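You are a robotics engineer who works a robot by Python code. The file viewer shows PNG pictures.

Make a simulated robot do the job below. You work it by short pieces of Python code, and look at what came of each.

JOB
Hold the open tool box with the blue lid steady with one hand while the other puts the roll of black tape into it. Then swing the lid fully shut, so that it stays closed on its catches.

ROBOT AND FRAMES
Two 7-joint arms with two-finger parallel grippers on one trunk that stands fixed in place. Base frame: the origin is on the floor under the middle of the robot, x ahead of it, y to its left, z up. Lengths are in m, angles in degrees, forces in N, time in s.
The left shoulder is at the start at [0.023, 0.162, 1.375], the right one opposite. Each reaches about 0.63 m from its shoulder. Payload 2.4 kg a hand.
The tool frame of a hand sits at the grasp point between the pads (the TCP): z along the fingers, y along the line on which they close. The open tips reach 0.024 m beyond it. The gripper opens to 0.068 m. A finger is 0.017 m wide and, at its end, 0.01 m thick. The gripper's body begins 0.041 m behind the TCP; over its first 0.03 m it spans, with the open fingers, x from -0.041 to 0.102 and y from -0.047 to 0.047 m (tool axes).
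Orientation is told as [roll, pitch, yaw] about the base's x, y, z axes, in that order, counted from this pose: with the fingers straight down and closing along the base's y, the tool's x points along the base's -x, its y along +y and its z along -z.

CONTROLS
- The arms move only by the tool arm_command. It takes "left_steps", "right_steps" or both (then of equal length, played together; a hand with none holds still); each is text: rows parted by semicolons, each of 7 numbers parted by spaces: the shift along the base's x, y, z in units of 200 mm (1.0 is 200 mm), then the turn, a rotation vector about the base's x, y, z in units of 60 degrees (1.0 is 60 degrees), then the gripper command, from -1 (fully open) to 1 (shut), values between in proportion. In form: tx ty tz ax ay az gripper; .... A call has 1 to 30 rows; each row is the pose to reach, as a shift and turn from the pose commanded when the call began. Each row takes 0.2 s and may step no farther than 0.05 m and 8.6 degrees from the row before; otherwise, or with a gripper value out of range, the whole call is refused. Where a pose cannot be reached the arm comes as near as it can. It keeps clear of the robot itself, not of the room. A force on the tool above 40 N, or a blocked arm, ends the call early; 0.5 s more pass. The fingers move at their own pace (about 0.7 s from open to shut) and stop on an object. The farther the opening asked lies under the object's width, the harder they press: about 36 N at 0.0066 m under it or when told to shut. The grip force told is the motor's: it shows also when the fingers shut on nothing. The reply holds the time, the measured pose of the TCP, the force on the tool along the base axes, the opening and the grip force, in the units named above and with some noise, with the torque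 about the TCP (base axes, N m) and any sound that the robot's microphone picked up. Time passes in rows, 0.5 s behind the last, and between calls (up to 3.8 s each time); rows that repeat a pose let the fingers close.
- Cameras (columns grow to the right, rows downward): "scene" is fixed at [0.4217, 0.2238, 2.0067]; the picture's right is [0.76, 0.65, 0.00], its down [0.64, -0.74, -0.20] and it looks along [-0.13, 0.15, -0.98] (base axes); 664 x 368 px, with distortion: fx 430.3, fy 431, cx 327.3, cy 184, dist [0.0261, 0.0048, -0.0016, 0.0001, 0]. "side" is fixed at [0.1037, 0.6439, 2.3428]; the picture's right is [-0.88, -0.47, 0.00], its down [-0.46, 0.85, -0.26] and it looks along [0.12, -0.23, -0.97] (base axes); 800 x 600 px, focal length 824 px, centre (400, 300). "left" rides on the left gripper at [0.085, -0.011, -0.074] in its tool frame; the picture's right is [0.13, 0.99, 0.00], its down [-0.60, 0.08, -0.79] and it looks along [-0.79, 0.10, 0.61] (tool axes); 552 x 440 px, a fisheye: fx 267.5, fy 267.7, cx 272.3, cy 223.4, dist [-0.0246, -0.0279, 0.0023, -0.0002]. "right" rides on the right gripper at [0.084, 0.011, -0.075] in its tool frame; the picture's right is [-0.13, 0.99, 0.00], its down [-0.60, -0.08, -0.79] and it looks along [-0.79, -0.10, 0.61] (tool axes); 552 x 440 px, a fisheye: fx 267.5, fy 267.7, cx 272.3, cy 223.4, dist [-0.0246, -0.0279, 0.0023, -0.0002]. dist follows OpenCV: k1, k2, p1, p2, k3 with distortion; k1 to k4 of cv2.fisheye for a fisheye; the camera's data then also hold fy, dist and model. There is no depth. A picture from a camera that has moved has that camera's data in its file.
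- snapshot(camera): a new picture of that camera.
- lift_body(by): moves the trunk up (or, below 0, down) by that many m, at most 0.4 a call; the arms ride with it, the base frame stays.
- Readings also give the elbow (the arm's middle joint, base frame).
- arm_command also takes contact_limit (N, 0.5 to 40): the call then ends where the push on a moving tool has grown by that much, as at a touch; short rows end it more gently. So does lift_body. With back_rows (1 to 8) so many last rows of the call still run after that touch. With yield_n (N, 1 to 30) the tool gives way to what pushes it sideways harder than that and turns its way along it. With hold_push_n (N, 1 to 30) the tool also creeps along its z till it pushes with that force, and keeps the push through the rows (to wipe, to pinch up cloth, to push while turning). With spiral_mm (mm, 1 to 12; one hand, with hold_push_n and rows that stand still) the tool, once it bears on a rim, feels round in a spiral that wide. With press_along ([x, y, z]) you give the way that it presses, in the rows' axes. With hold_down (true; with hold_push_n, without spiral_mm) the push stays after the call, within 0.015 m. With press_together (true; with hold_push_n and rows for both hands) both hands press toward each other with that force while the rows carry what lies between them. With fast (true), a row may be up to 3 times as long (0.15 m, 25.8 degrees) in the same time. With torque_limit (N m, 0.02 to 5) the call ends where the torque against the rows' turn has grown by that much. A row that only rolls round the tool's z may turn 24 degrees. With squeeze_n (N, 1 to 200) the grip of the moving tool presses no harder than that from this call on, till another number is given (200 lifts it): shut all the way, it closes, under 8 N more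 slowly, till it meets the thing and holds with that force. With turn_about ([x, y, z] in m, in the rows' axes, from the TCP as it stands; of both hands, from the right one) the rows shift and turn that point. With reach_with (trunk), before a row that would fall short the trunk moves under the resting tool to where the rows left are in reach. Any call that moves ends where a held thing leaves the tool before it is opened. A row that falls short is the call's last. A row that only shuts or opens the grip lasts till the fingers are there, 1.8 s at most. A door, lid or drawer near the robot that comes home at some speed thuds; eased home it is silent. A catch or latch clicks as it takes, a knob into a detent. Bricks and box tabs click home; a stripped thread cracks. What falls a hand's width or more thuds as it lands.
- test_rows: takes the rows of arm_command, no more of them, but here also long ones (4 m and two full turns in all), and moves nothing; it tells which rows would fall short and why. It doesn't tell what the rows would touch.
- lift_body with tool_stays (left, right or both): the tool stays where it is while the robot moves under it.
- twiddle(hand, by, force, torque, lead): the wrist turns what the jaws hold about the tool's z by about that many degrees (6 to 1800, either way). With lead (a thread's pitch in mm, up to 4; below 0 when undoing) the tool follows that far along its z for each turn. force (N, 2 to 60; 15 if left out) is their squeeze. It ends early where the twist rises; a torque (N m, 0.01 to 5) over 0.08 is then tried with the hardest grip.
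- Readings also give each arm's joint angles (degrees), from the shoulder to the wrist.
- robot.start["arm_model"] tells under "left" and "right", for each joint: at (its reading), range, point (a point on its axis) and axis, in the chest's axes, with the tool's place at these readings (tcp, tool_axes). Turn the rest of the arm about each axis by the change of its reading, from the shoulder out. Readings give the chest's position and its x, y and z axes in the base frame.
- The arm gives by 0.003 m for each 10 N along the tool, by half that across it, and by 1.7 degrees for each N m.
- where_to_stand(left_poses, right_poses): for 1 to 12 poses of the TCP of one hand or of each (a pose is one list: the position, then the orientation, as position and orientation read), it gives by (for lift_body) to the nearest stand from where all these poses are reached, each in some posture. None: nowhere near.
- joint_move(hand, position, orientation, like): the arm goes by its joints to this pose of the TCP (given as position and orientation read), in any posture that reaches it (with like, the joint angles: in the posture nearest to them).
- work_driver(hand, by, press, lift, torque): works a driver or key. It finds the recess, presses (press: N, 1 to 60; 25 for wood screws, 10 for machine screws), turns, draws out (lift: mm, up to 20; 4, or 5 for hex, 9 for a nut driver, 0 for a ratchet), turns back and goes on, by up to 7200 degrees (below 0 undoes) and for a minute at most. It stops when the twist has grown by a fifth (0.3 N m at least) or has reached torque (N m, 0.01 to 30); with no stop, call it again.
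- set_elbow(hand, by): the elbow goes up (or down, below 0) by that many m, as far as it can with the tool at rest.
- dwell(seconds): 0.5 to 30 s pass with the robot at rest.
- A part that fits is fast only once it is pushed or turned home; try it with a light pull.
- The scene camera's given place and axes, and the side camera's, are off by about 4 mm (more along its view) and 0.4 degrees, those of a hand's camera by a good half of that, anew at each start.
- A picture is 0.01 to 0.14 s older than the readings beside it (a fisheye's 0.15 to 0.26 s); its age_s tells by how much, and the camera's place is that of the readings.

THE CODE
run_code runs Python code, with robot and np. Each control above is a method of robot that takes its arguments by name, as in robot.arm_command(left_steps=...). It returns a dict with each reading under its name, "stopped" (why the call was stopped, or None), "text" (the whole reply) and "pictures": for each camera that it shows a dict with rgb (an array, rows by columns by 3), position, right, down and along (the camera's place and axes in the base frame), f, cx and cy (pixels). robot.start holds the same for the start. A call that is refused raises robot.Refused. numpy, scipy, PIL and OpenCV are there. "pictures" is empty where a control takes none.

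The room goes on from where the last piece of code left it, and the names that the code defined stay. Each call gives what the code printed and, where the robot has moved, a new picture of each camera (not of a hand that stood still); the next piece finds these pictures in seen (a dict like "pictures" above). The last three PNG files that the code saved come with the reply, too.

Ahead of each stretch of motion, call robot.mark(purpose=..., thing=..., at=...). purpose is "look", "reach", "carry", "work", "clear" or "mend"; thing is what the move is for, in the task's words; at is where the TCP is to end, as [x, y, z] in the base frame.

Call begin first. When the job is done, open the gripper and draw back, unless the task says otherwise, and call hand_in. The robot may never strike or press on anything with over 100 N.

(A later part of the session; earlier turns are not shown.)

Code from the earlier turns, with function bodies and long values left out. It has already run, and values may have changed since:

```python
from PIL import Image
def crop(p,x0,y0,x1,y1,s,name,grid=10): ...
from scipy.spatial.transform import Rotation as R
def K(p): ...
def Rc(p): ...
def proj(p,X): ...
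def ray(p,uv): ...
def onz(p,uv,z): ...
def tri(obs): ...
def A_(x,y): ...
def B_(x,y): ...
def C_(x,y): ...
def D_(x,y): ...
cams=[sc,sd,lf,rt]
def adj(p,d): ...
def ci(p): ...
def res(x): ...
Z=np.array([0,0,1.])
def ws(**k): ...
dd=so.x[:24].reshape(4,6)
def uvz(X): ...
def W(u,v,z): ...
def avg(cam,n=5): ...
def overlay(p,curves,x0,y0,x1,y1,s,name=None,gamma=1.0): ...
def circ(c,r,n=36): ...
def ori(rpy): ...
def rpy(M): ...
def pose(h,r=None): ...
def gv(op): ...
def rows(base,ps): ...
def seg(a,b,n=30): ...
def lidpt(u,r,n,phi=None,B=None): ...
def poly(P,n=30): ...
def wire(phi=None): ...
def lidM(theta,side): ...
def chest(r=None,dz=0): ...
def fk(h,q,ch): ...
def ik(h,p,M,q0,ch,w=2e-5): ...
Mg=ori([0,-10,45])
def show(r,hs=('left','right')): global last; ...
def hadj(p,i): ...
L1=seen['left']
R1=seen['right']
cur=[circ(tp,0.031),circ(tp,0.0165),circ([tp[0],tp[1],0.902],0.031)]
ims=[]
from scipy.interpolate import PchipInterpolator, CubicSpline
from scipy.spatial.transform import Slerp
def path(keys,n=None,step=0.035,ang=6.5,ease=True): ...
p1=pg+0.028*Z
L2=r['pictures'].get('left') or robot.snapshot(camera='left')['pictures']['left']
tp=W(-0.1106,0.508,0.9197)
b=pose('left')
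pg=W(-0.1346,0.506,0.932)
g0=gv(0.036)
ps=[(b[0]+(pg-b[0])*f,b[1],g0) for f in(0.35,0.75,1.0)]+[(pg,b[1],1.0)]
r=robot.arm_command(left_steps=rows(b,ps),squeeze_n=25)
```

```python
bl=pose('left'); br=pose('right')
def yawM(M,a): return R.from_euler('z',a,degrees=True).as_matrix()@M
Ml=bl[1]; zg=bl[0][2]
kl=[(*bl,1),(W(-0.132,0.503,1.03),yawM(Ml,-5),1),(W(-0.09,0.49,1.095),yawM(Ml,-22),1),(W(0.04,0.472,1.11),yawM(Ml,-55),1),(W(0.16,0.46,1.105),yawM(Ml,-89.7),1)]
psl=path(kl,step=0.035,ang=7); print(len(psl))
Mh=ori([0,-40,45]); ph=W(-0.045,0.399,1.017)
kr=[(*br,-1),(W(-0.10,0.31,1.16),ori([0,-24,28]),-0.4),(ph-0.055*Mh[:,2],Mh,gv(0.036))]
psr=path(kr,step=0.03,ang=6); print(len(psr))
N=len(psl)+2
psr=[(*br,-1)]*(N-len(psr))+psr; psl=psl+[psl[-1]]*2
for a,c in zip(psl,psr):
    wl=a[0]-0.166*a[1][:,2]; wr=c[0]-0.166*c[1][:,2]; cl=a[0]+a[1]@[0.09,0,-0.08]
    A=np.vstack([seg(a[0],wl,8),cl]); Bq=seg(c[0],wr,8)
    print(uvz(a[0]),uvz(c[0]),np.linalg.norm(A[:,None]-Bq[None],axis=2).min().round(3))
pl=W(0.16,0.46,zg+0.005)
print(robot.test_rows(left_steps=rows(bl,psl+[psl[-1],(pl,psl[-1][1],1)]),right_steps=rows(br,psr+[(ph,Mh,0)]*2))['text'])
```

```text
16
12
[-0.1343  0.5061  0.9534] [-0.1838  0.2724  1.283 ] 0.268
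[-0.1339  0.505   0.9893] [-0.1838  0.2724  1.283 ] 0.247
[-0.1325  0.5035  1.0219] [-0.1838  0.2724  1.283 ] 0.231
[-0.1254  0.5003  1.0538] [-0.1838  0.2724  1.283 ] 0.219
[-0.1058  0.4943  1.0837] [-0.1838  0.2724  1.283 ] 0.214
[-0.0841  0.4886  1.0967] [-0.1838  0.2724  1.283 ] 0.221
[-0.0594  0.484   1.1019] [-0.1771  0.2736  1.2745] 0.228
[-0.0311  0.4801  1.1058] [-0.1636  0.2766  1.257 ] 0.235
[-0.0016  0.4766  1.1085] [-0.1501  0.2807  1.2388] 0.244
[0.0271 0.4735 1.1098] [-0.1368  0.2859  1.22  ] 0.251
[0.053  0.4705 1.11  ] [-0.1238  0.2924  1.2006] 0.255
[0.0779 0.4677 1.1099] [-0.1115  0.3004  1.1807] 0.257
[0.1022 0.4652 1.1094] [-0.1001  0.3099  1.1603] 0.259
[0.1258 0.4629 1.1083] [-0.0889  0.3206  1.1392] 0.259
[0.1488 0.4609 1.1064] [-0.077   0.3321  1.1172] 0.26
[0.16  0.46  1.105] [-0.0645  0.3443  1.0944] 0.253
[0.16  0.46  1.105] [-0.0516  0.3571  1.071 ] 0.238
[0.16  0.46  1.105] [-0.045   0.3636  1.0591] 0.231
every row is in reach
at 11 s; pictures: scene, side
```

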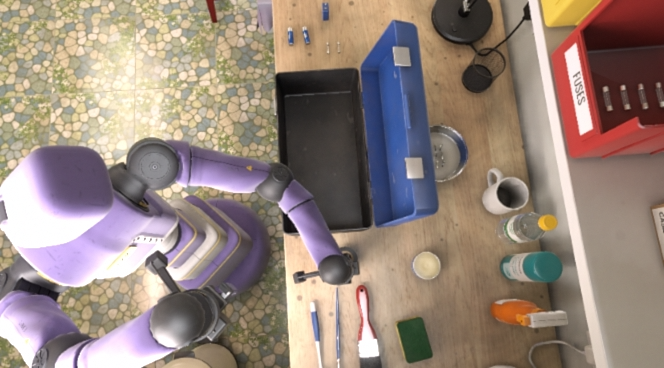

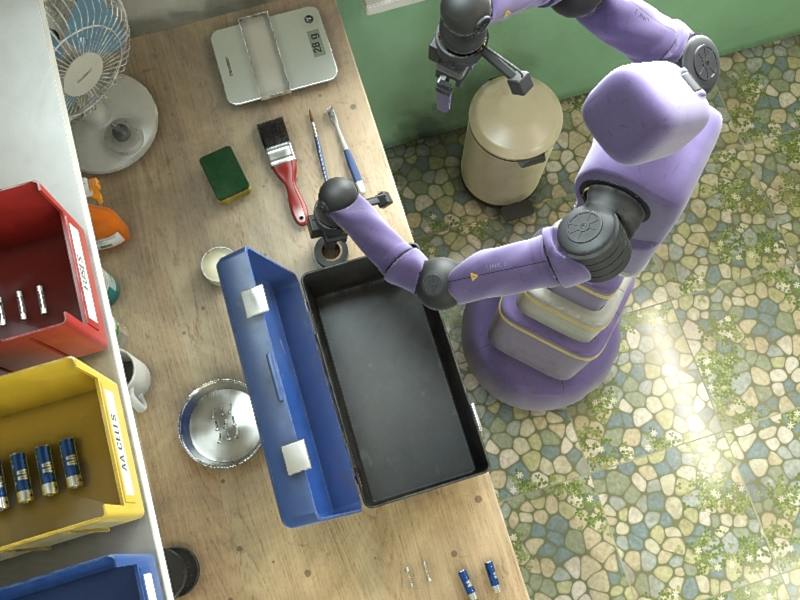

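```python
robot.mark(purpose='carry',thing='roll of black tape',at=W(0.16,0.46,1.105).tolist())
r=robot.arm_command(left_steps=rows(bl,path(kl,step=0.035,ang=7))); show(r,['left'])
if r['stopped'] is None and r['left_opening']>0.01:
    robot.mark(purpose='reach',thing='open tool box with the blue lid',at=ph.tolist())
    br=pose('right'); kr[0]=(*br,-1)
    r=robot.arm_command(right_steps=rows(br,path(kr,step=0.033,ang=7))); show(r)
    R2=robot.snapshot(camera='right')['pictures']['right']
    fing=np.array([ph+Mh@[x,y,z] for x in(-.0085,.0085) for y in(-.018,.018) for z in np.linspace(-.03,.024,10)])
    overlay(hadj(R2,3),wire()+[fing],130,30,430,300,4,'a.png',0.7)
```

```text
stopped: None t 14.3
left uvz [0.1614 0.459  1.1038] rpy [-0.1, -10.3, -44.9] F(uvz) [ 0.1 -0.5 -0.3] open 0.0143 grip 20.4 q [67.7, 112.7, -59.7, 99.7, 108.9, -88.7, -54.7] elbow [0.2932 0.2568 1.2473]
chest [0.0177, 0.0038, 1.2044] ["left joints allow a turn about the tool's z of: [120.0, -260.0]"]
stopped: None t 17.7
left uvz [0.1617 0.4586 1.1039] rpy [-0.2, -10.3, -44.8] F(uvz) [ 0.3  0.7 -0.1] open 0.0143 grip 20.8 q [67.7, 112.8, -59.6, 100.0, 108.9, -88.8, -54.4] elbow [0.2942 0.2581 1.2456]
right uvz [-0.044   0.3619  1.06  ] rpy [0.2, -40.1, 45.1] F(uvz) [-0.1 -0.3 -0.1] open 0.037 grip 0.0 q [112.9, -19.1, -107.1, 93.9, -116.1, 53.4, -95.4] elbow [-0.2134  0.127   1.2701]
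chest [0.0174, 0.0046, 1.2039] ["right joints allow a turn about the tool's z of: [310.0, -80.0]"]
at 18 s; pictures: scene, right, left, side, a.png
```

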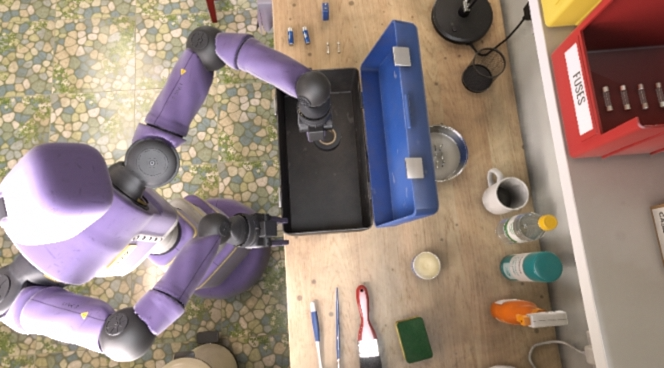

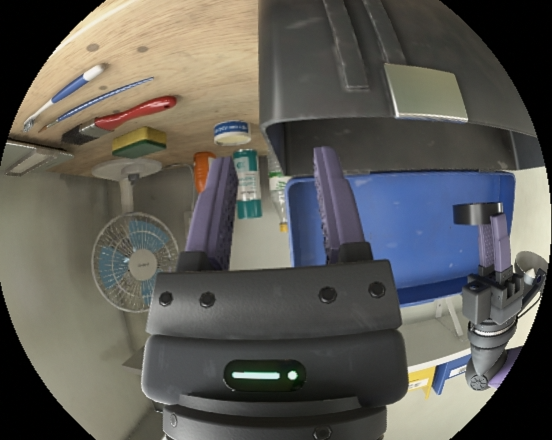

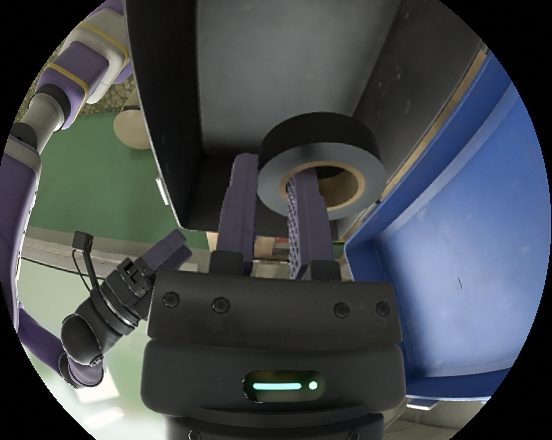

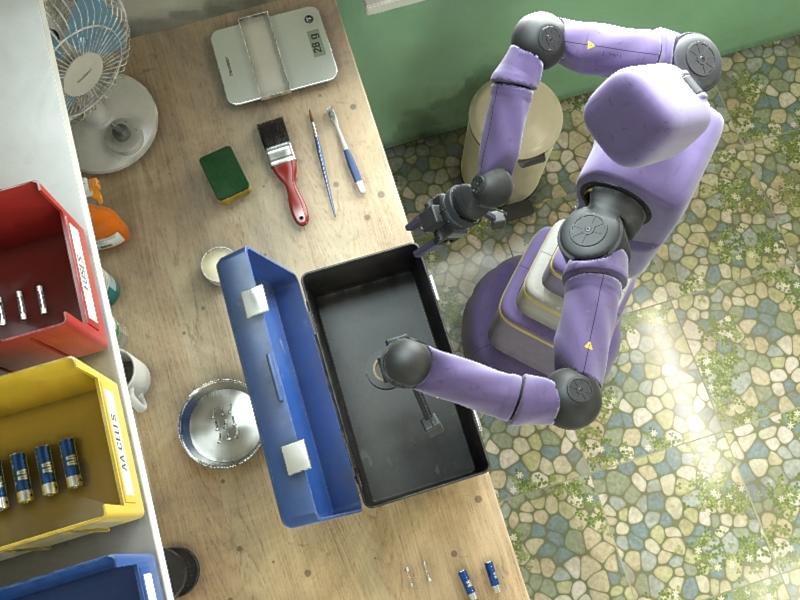

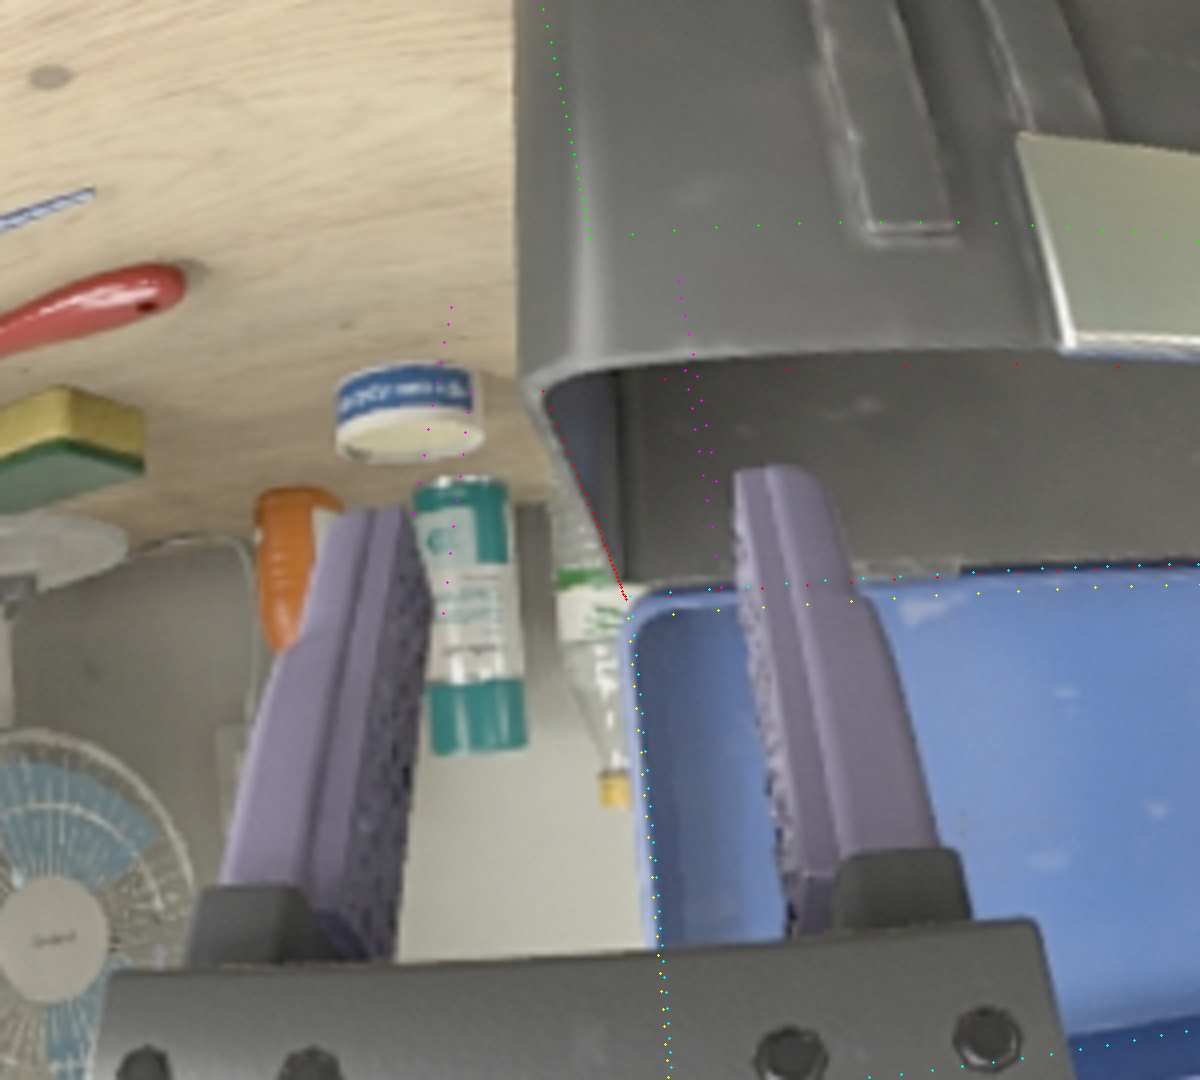

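```python
L3=seen['left']
def E_(x,y): return (130+x/4-.5,30+y/4-.5)
pr,Mr=pose('right')
for nm,p in(('raw',R2),('adj',hadj(R2,3))):
    print(nm)
    for q in [(536,425),(549,420),(560,470),(574,470),(700,353),(1000,347)]: print(q,uvz(onz(p,E_(*q),1.023)))
    print('tips',((proj(p,[pr+Mr@[.0085,y,.024] for y in(-.0185,.0185)])-[130,30]+.5)*4).round(0),'seen (407,508),(735,470)')
overlay(hadj(L3,2),wire(),100,0,552,440,2.5 if 0 else 3,'a.png',0.6)
```

```text
raw
(536, 425) [-0.0476  0.3797  1.023 ]
(549, 420) [-0.0457  0.3781  1.023 ]
(560, 470) [-0.0471  0.4045  1.023 ]
(574, 470) [-0.0451  0.4054  1.023 ]
(700, 353) [-0.0273  0.3584  1.023 ]
(1000, 347) [0.0069 0.36   1.023 ]
tips [[412. 526.]
 [726. 494.]] seen (407,508),(735,470)
adj
(536, 425) [-0.0484  0.3813  1.023 ]
(549, 420) [-0.0465  0.3798  1.023 ]
(560, 470) [-0.048   0.4065  1.023 ]
(574, 470) [-0.046   0.4074  1.023 ]
(700, 353) [-0.028   0.3599  1.023 ]
(1000, 347) [0.0064 0.3615 1.023 ]
tips [[416. 522.]
 [733. 490.]] seen (407,508),(735,470)
at 18 s; pictures: a.png
```

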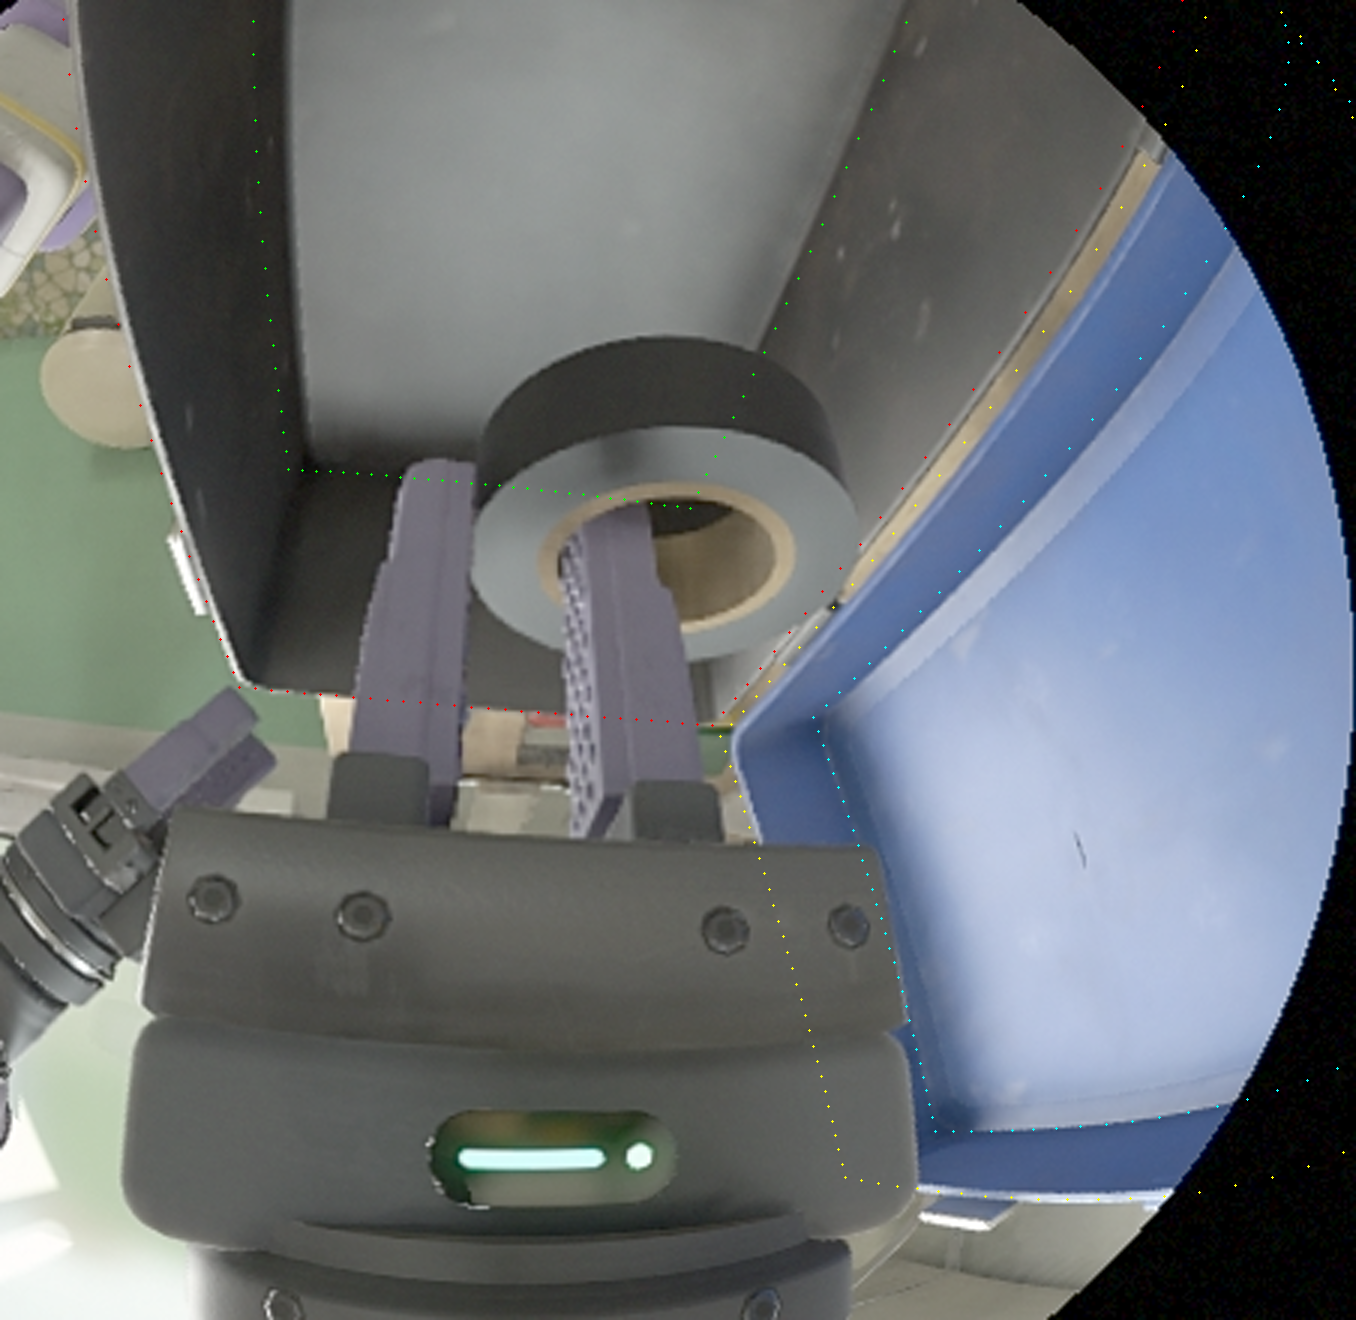

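```python
br=pose('right'); ph=W(-0.0455,0.399,1.016)
robot.mark(purpose='reach',thing='open tool box with the blue lid',at=ph.tolist())
ps=[(br[0]+(ph-br[0])*f,br[1],gv(o)) for f,o in((0.25,0.036),(0.6,0.03),(0.87,0.024),(1,0.02))]+[(ph,br[1],1.0)]
r=robot.arm_command(right_steps=rows(br,ps),squeeze_n=25); show(r)
```

```text
stopped: None t 19.5
left uvz [0.1602 0.4583 1.1036] rpy [-0.1, -10.2, -44.8] F(uvz) [-0.2  0.1 -0.4] open 0.0143 grip 20.6 q [67.8, 113.0, -59.8, 100.0, 109.0, -88.7, -54.6] elbow [0.2939 0.2575 1.2459]
right uvz [-0.0456  0.3997  1.0143] rpy [1.1, -40.1, 44.6] F(uvz) [-2.5  0.1  0.5] open 0.0049 grip 28.8 q [92.6, -22.5, -104.3, 76.9, -125.8, 55.8, -109.5] elbow [-0.2055  0.137   1.1976]
chest [0.0186, 0.0046, 1.2043] ["right joints allow a turn about the tool's z of: [310.0, -60.0]"]
at 20 s; pictures: scene, right, side
```

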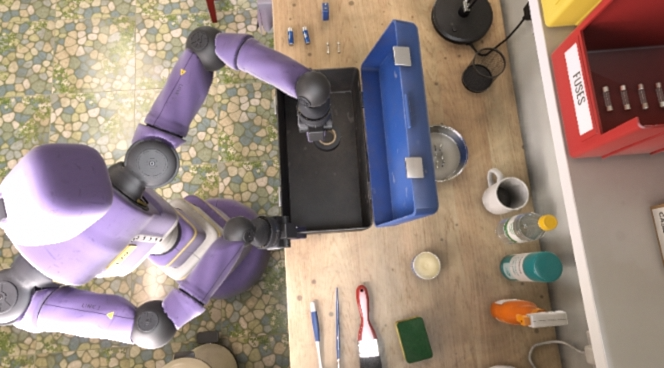

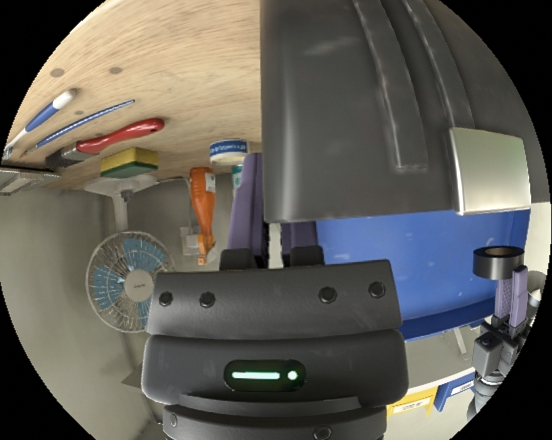

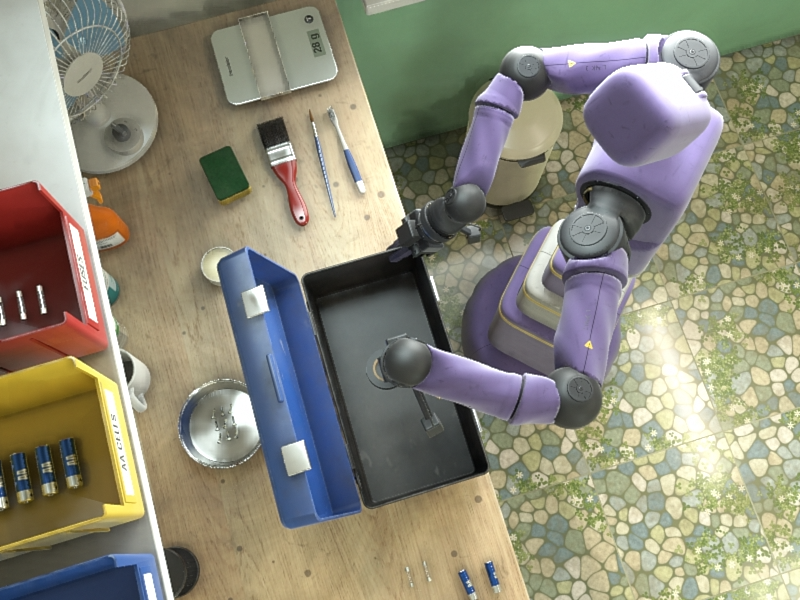

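```python
bl=pose('left'); pl=W(0.16,0.458,0.939)
robot.mark(purpose='carry',thing='roll of black tape',at=pl.tolist())
r=robot.arm_command(left_steps=rows(bl,path([(*bl,1),(pl+0.016*Z,bl[1],1)],step=0.03))); show(r)
if r['stopped'] is None and r['left_elbow'][2]>1.07:
    bl=pose('left')
    r=robot.arm_command(left_steps=rows(bl,[(bl[0]-Z*(bl[0][2]-0.933)*f,bl[1],1) for f in np.linspace(0,1,7)[1:]]),contact_limit=3); show(r)
```

```text
stopped: None t 21.9
left uvz [0.1607 0.46   0.9546] rpy [-0.1, -10.2, -44.8] F(uvz) [ 0.4 -0.6 -0.8] open 0.0143 grip 20.5 q [61.0, 106.0, -87.5, 97.9, 105.4, -54.9, -59.5] elbow [0.2838 0.2832 1.2251]
right uvz [-0.0454  0.3997  1.0143] rpy [1.8, -39.8, 44.0] F(uvz) [-2.1 -1.6  0.3] open 0.0045 grip 21.0 q [92.4, -22.3, -104.1, 77.0, -125.8, 55.7, -109.3] elbow [-0.2087  0.1407  1.1953]
chest [0.0186, 0.0047, 1.2043] ["left joints allow a turn about the tool's z of: [110.0, -230.0]"]
stopped: stopped in row 6 (left hand): the force on the tool changed by as much as was asked; the commanded pose now lies on the row's line, as far along as the tool got t 23.8
left uvz [0.1611 0.4615 0.9373] rpy [-0.1, -10.1, -44.8] F(uvz) [-0.1  0.5  0.5] open 0.0143 grip 21.0 q [59.8, 103.8, -89.9, 96.2, 105.5, -51.3, -60.1] elbow [0.2787 0.2901 1.2211]
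right uvz [-0.0455  0.3997  1.0143] rpy [2.7, -39.9, 43.3] F(uvz) [-2.  -2.1  0. ] open 0.0039 grip 21.1 q [92.2, -21.9, -103.9, 77.2, -125.7, 55.3, -109.2] elbow [-0.2102  0.1381  1.19  ]
chest [0.0184, 0.0049, 1.2043] ["left joints allow a turn about the tool's z of: [110.0, -230.0]", "stopped in row 6 (left hand): the force on the tool changed by as much as was asked; the commanded pose now lies on the row's line, as far along as the tool got"]
at 24 s; pictures: scene, left, side
```

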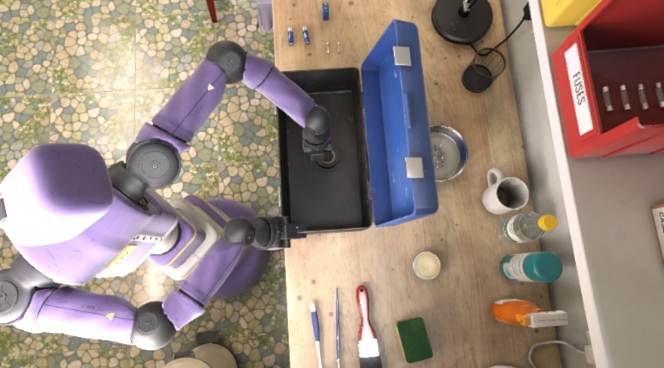

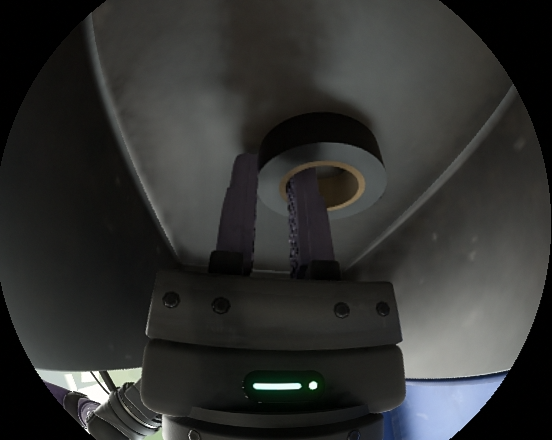

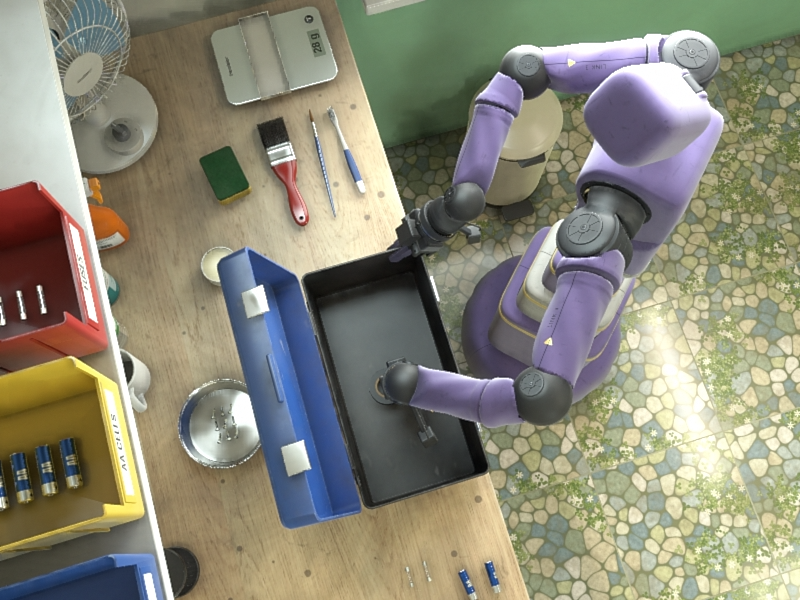

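```python
bl=pose('left'); up=W(0.156,0.468,1.085); g0=gv(0.034)
robot.mark(purpose='clear',thing='roll of black tape',at=up.tolist())
ps=[(*bl,g0)]+path([(*bl,g0),(bl[0]+0.04*Z,bl[1],g0),(up,lidM(86,1),gv(0.05))],step=0.033)
r=robot.arm_command(left_steps=rows(bl,ps)); show(r)
```

```text
stopped: None t 26.2
left uvz [0.1536 0.4665 1.0852] rpy [3.9, 0.0, -45.2] F(uvz) [-0.1  0.6 -0.7] open 0.0507 grip 0.0 q [62.2, 110.1, -57.6, 105.5, 97.8, -87.1, -46.7] elbow [0.286  0.2698 1.2494]
right uvz [-0.0454  0.3999  1.0143] rpy [2.9, -39.9, 43.2] F(uvz) [-2.9  0.2 -0.7] open 0.0039 grip 20.1 q [92.2, -21.9, -103.9, 77.1, -125.7, 55.2, -109.2] elbow [-0.2102  0.1381  1.19  ]
chest [0.0186, 0.005, 1.2043] ["left joints allow a turn about the tool's z of: [120.0, -220.0]"]
at 26 s; pictures: scene, left, side
```

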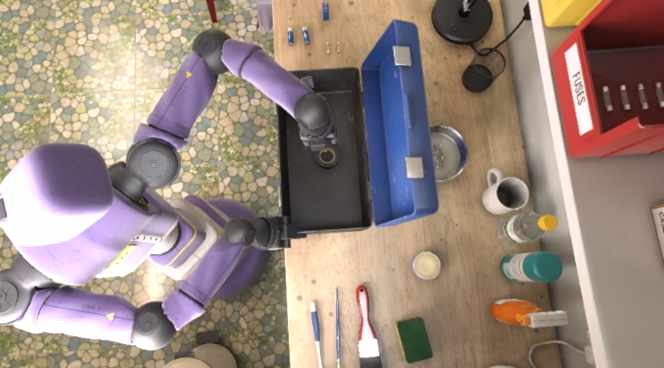

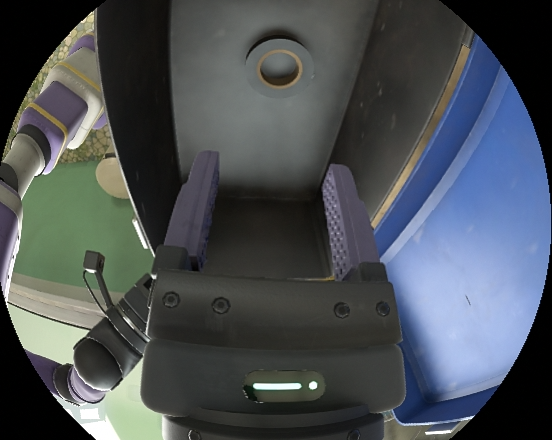

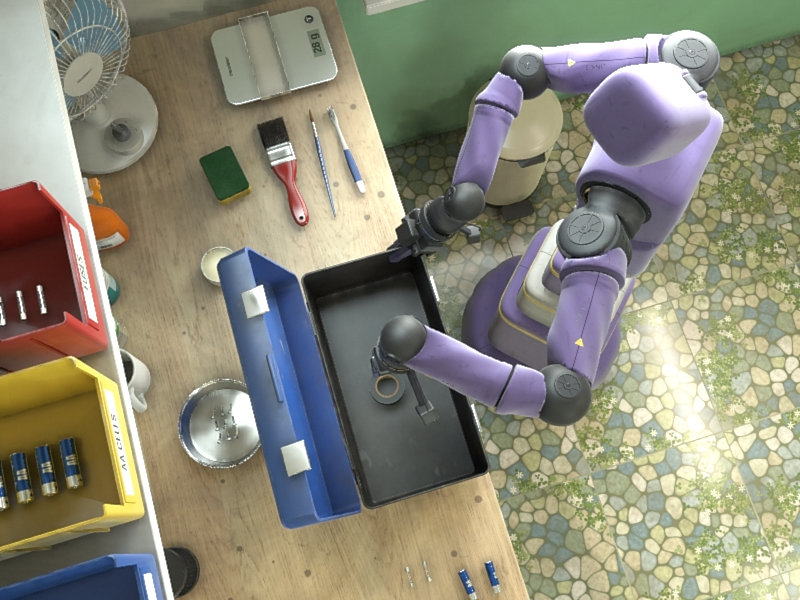

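```python
L4=seen['left']
br=pose('right'); away=W(-0.16,0.29,1.10)
ps=[(*br,gv(0.03))]+path([(*br,gv(0.03)),(br[0]-0.06*br[1][:,2],br[1],gv(0.045)),(away,ori([0,-38,28]),-1)],step=0.03)
t=robot.test_rows(right_steps=rows(br,ps))['text']; print(t)
if t.startswith('every'):
    robot.mark(purpose='clear',thing='open tool box with the blue lid',at=away.tolist())
    r=robot.arm_command(right_steps=rows(br,ps)); show(r)
    if r['stopped'] is None:
        robot.mark(purpose='reach',thing='blue lid',at=W(0.154,0.648,1.21).tolist())
        r=robot.lift_body(by=0.18); show(r)
```

```text
every row is in reach
stopped: None t 28.9
left uvz [0.1537 0.4668 1.085 ] rpy [3.8, -0.1, -45.2] F(uvz) [-1.   0.1  0.9] open 0.0507 grip 0.1 q [62.1, 110.0, -57.6, 105.2, 97.8, -87.1, -47.0] elbow [0.2866 0.2733 1.2483]
right uvz [-0.1602  0.2898  1.0997] rpy [-1.2, -38.0, 28.6] F(uvz) [0.3 0.1 0. ] open 0.0661 grip 0.0 q [107.7, 9.0, -95.2, 118.8, -117.6, 77.4, -92.3] elbow [-0.3122  0.0672  1.2623]
chest [0.0183, 0.0043, 1.2043] ["right joints allow a turn about the tool's z of: [280.0, -90.0]"]
stopped: None t 31.7
left uvz [0.1543 0.466  1.2651] rpy [3.8, -0.1, -45.2] F(uvz) [-0.7 -0.4  0.1] open 0.0507 grip 0.0 q [45.5, 110.6, -48.2, 103.2, 101.0, -82.4, -47.2] elbow [0.2854 0.2711 1.4459]
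right uvz [-0.1589  0.2886  1.2795] rpy [-1.0, -37.9, 28.6] F(uvz) [ 0.4  0.2 -0.4] open 0.0661 grip 0.1 q [103.9, 9.7, -94.6, 116.9, -117.8, 77.0, -95.1] elbow [-0.3061  0.0579  1.4367]
chest [0.007, 0.0034, 1.3848] []
at 32 s; pictures: scene, right, left, side
```

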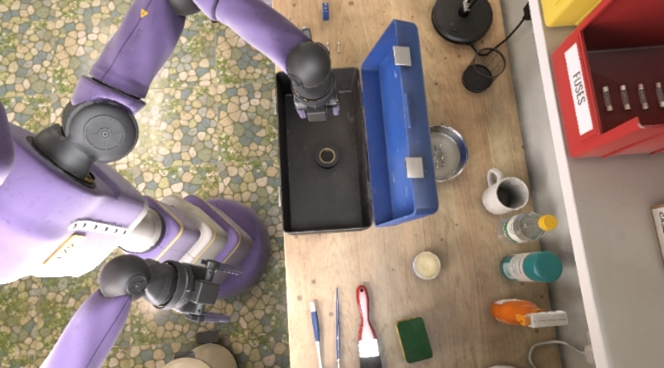

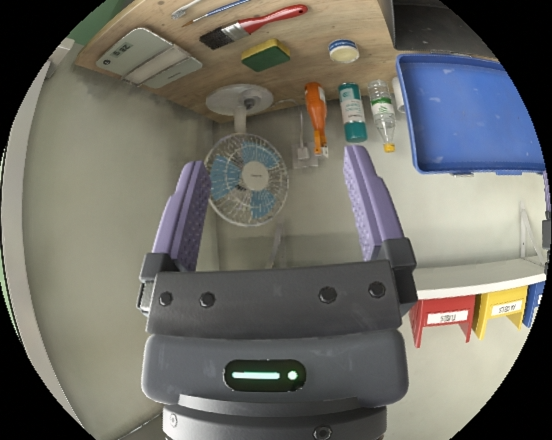

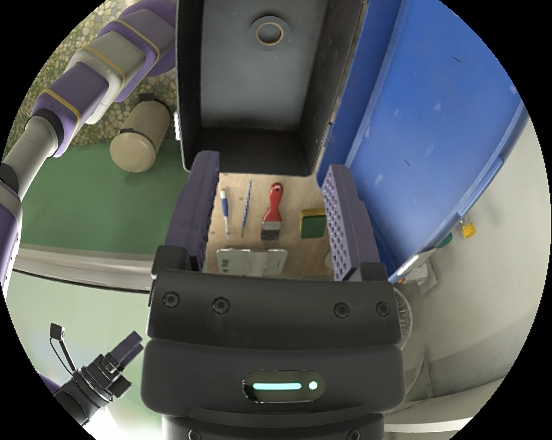

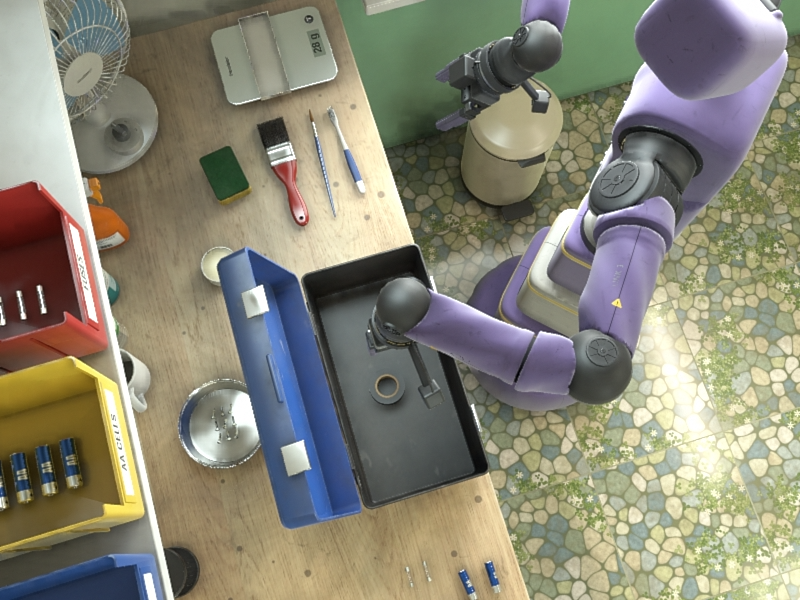

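```python
L5=seen['left']; R5=seen['right']
bl=pose('left'); UH=0.144
M62=lidM(62,1); pc=W(UH,0.648,1.208); ppre=pc-0.042*M62[:,2]
ps=path([(*bl,gv(0.05)),(W(UH,0.575,1.266),lidM(67,1),-1),(ppre,M62,-1)],step=0.03,ang=6)
arc=[(lidpt(UH,0.21,0.025,a),lidM(28+34*a/105,1),-1) for a in np.linspace(95,-4,13)]
t=robot.test_rows(left_steps=rows(bl,ps+[(pc,M62,-1)]+arc))['text']; print(len(ps),t)
if t.startswith('every'):
    robot.mark(purpose='reach',thing='blue lid',at=pc.tolist())
    r=robot.arm_command(left_steps=rows(bl,ps)); show(r,['left'])
    L6=robot.snapshot(camera='left')['pictures']['left']
    overlay(hadj(L6,2),wire(),140,0,440,300,4,'a.png',0.8)
```

```text
7 every row is in reach
stopped: None t 34.0
left uvz [0.1433 0.6288 1.2445] rpy [28.3, -0.1, -44.9] F(uvz) [-0.5  0.5  0.3] open 0.0654 grip 0.1 q [48.2, 78.4, -32.8, 65.3, 63.6, -74.9, -62.8] elbow [0.2191 0.3394 1.3611]
chest [0.0071, 0.0039, 1.3852] ["left joints allow a turn about the tool's z of: [110.0, -300.0]"]
at 34 s; pictures: scene, left, side, a.png
```

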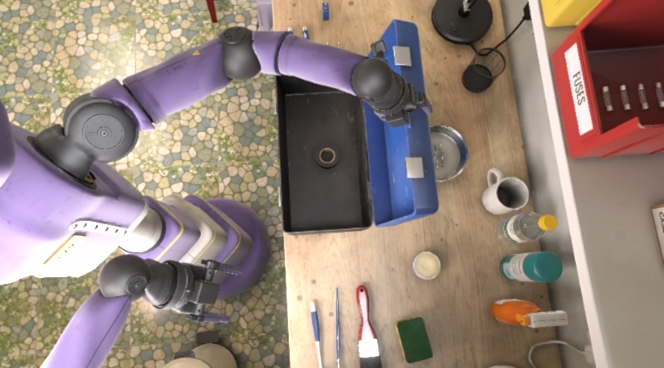

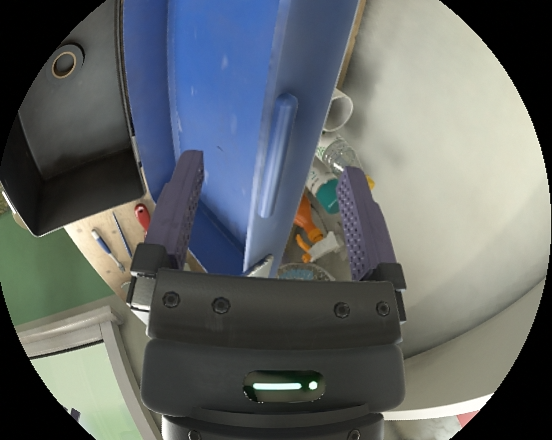

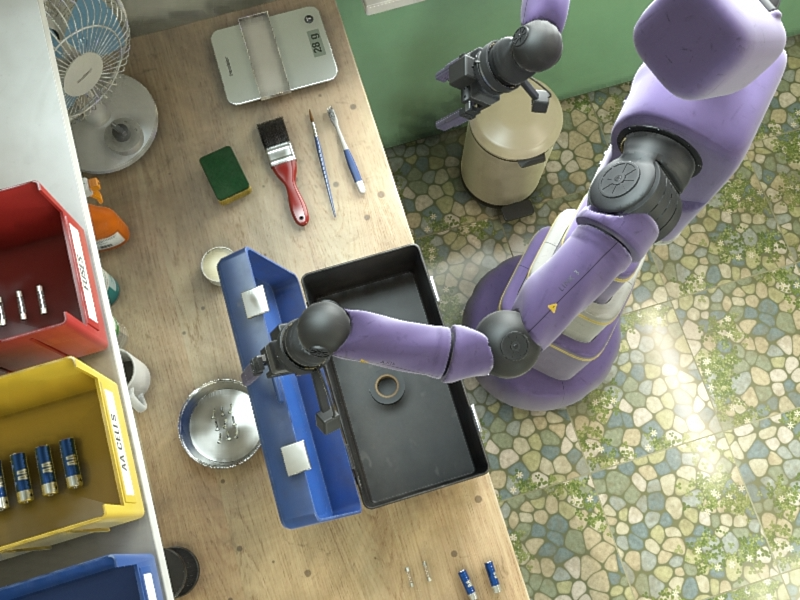

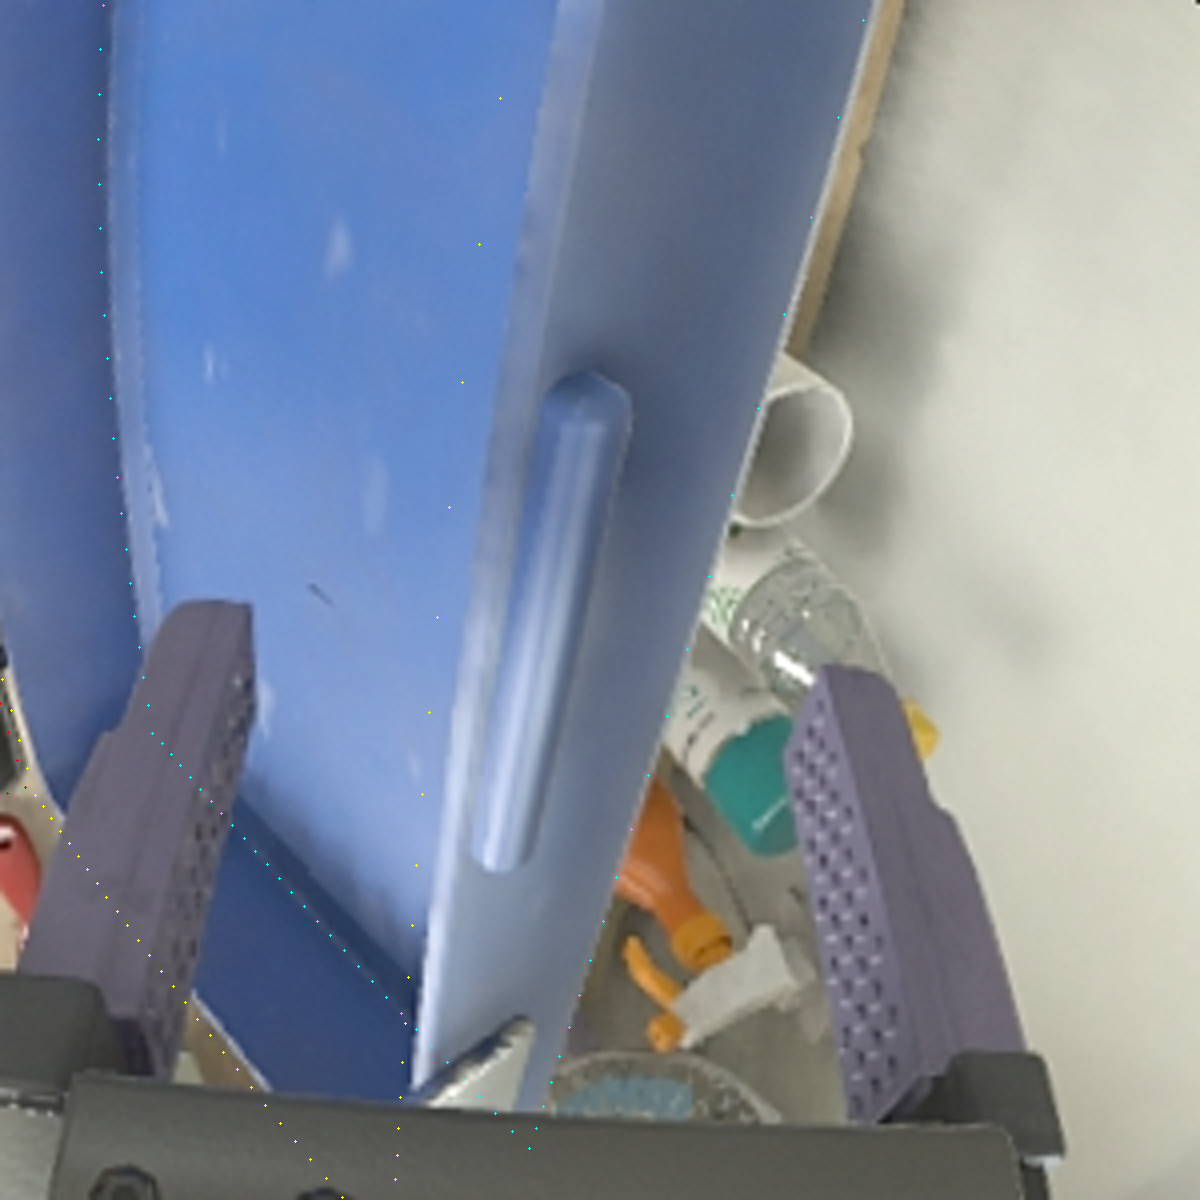

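```python
crop(L5,390,60,552,300,5,'a.png'); crop(L4,380,370,500,440,9,'b.png'); crop(R5,390,40,552,200,6,'c.png')
```

```text
at 34 s; pictures: a.png, b.png, c.png
```

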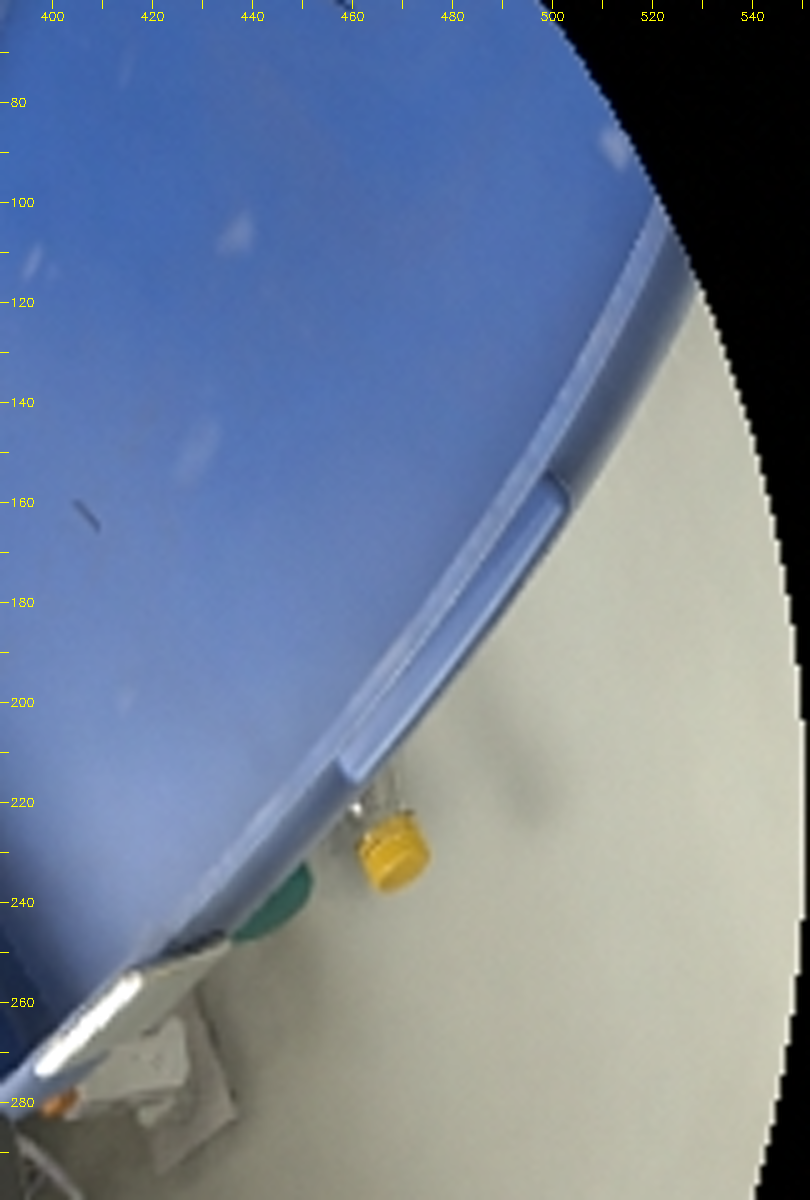

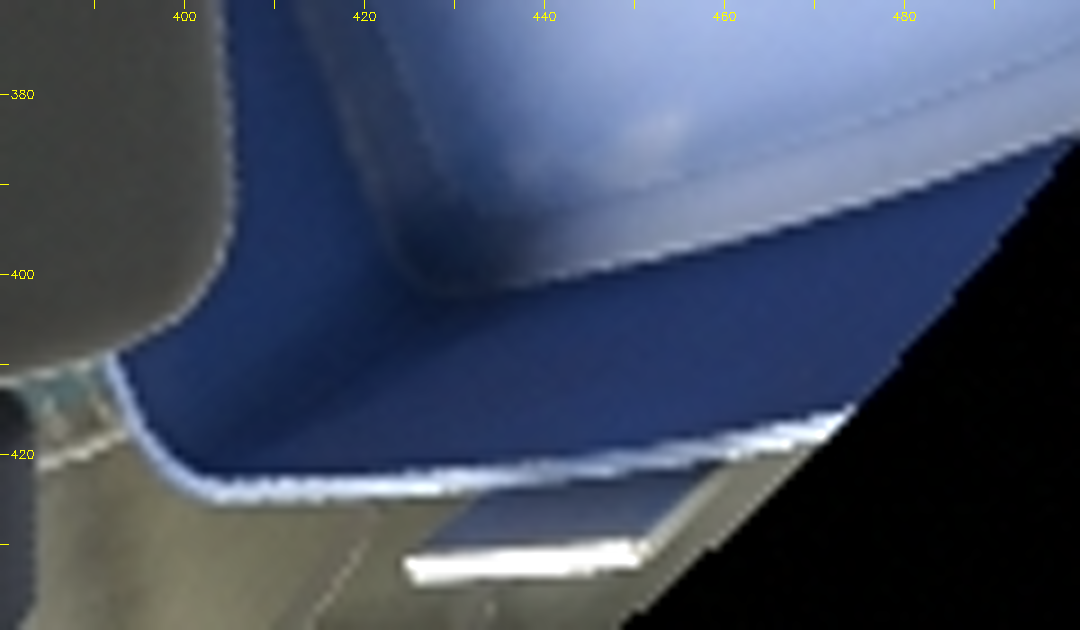

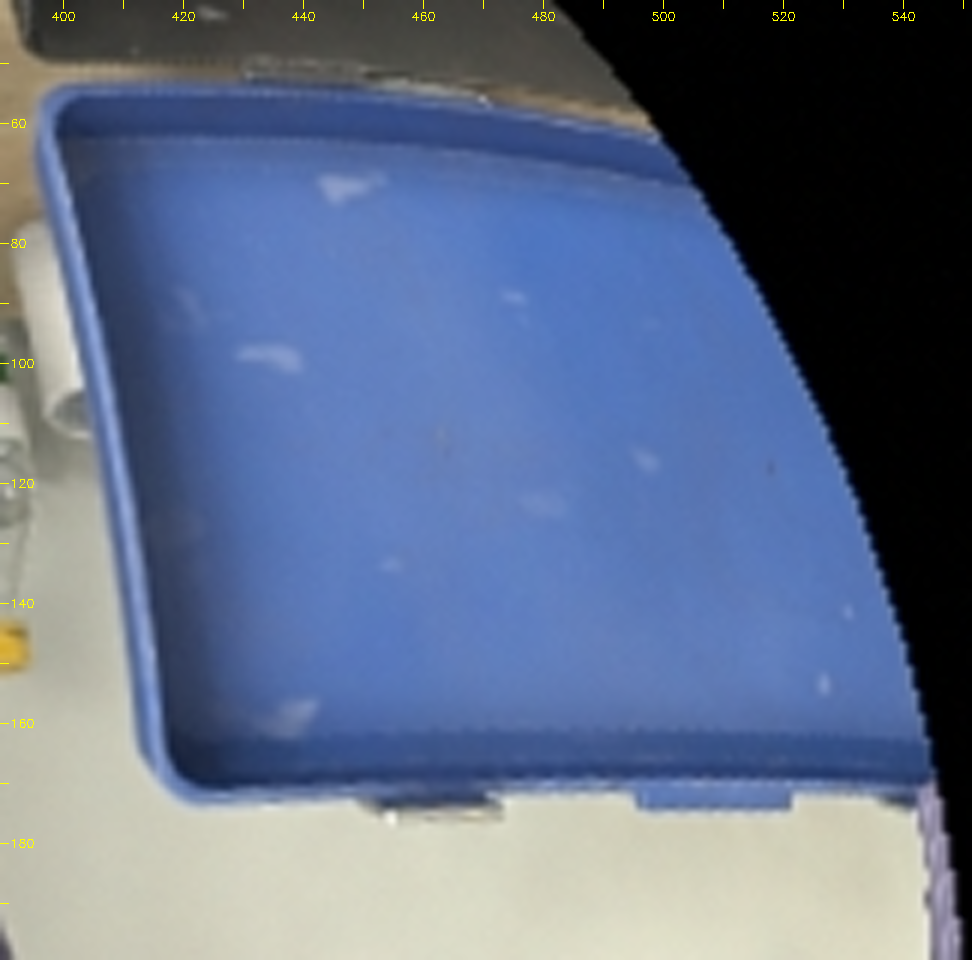

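```python
def cc(x0,y0,s): return lambda x,y:(x0+x/s-.5,y0+y/s-.5)
f6=cc(140,0,4); f5=cc(390,60,5); f4=cc(380,370,9); fr=cc(390,40,6)
A6,A5,A4,AR=hadj(L6,2),hadj(L5,2),hadj(L4,2),hadj(R5,3)
def edge(obs):
    A=[];b=[]
    for p,uv in obs:
        o,d=ray(p,uv); o=uvz(o)[1:]; d=uvz(d)[1:]; n=np.array([-d[1],d[0]])/np.linalg.norm(d); A.append(n); b.append(n@o)
    A=np.array(A);b=np.array(b); x=np.linalg.lstsq(A,b,rcond=None)[0]; return x,((A@x-b)*1000).round(1)
print('rim inner',edge([(A6,f6(495,400)),(A6,f6(455,700)),(A5,f5(553,400)),(A5,f5(418,600)),(A4,f4(600,450)),(AR,fr(600,781))]))
print('rim outer',edge([(A6,f6(588,100)),(A6,f6(550,300)),(A5,f5(574,400)),(A5,f5(627,300)),(A4,f4(600,475)),(AR,fr(600,794))]))
print('top edge',edge([(A6,f6(765,400)),(A6,f6(672,700)),(A5,f5(641,400)),(A5,f5(320,838))]))
print('lip low-out',edge([(A6,f6(545,600)),(A5,f5(497,600)),(AR,fr(710,809))]))
print('lip up-out',edge([(A6,f6(592,600)),(A5,f5(513,600)),(AR,fr(710,810))]))
print('lip root',edge([(A6,f6(510,600)),(A5,f5(448,600))]))
crop(L4,370,0,500,260,5,'a.png'); crop(L1,360,195,552,255,7,'b.png'); crop(L6,90,90,200,240,7,'c.png')
```

```text
rim inner (array([0.6296, 1.2242]), array([-0.9, -0.6, -0.6,  0.4, -2.6,  3.3]))
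rim outer (array([0.6315, 1.2278]), array([-1.4, -1.1,  0.5,  0.4, -3. ,  3.4]))
top edge (array([0.676 , 1.2128]), array([-0.3,  0.3, -0.4,  0.4]))
lip low-out (array([0.6382, 1.2292]), array([ 1. , -1.9,  1.1]))
lip up-out (array([0.6449, 1.2284]), array([ 0.8, -1.6,  0.9]))
lip root (array([0.6352, 1.2252]), array([0., 0.]))
at 34 s; pictures: a.png, b.png, c.png
```

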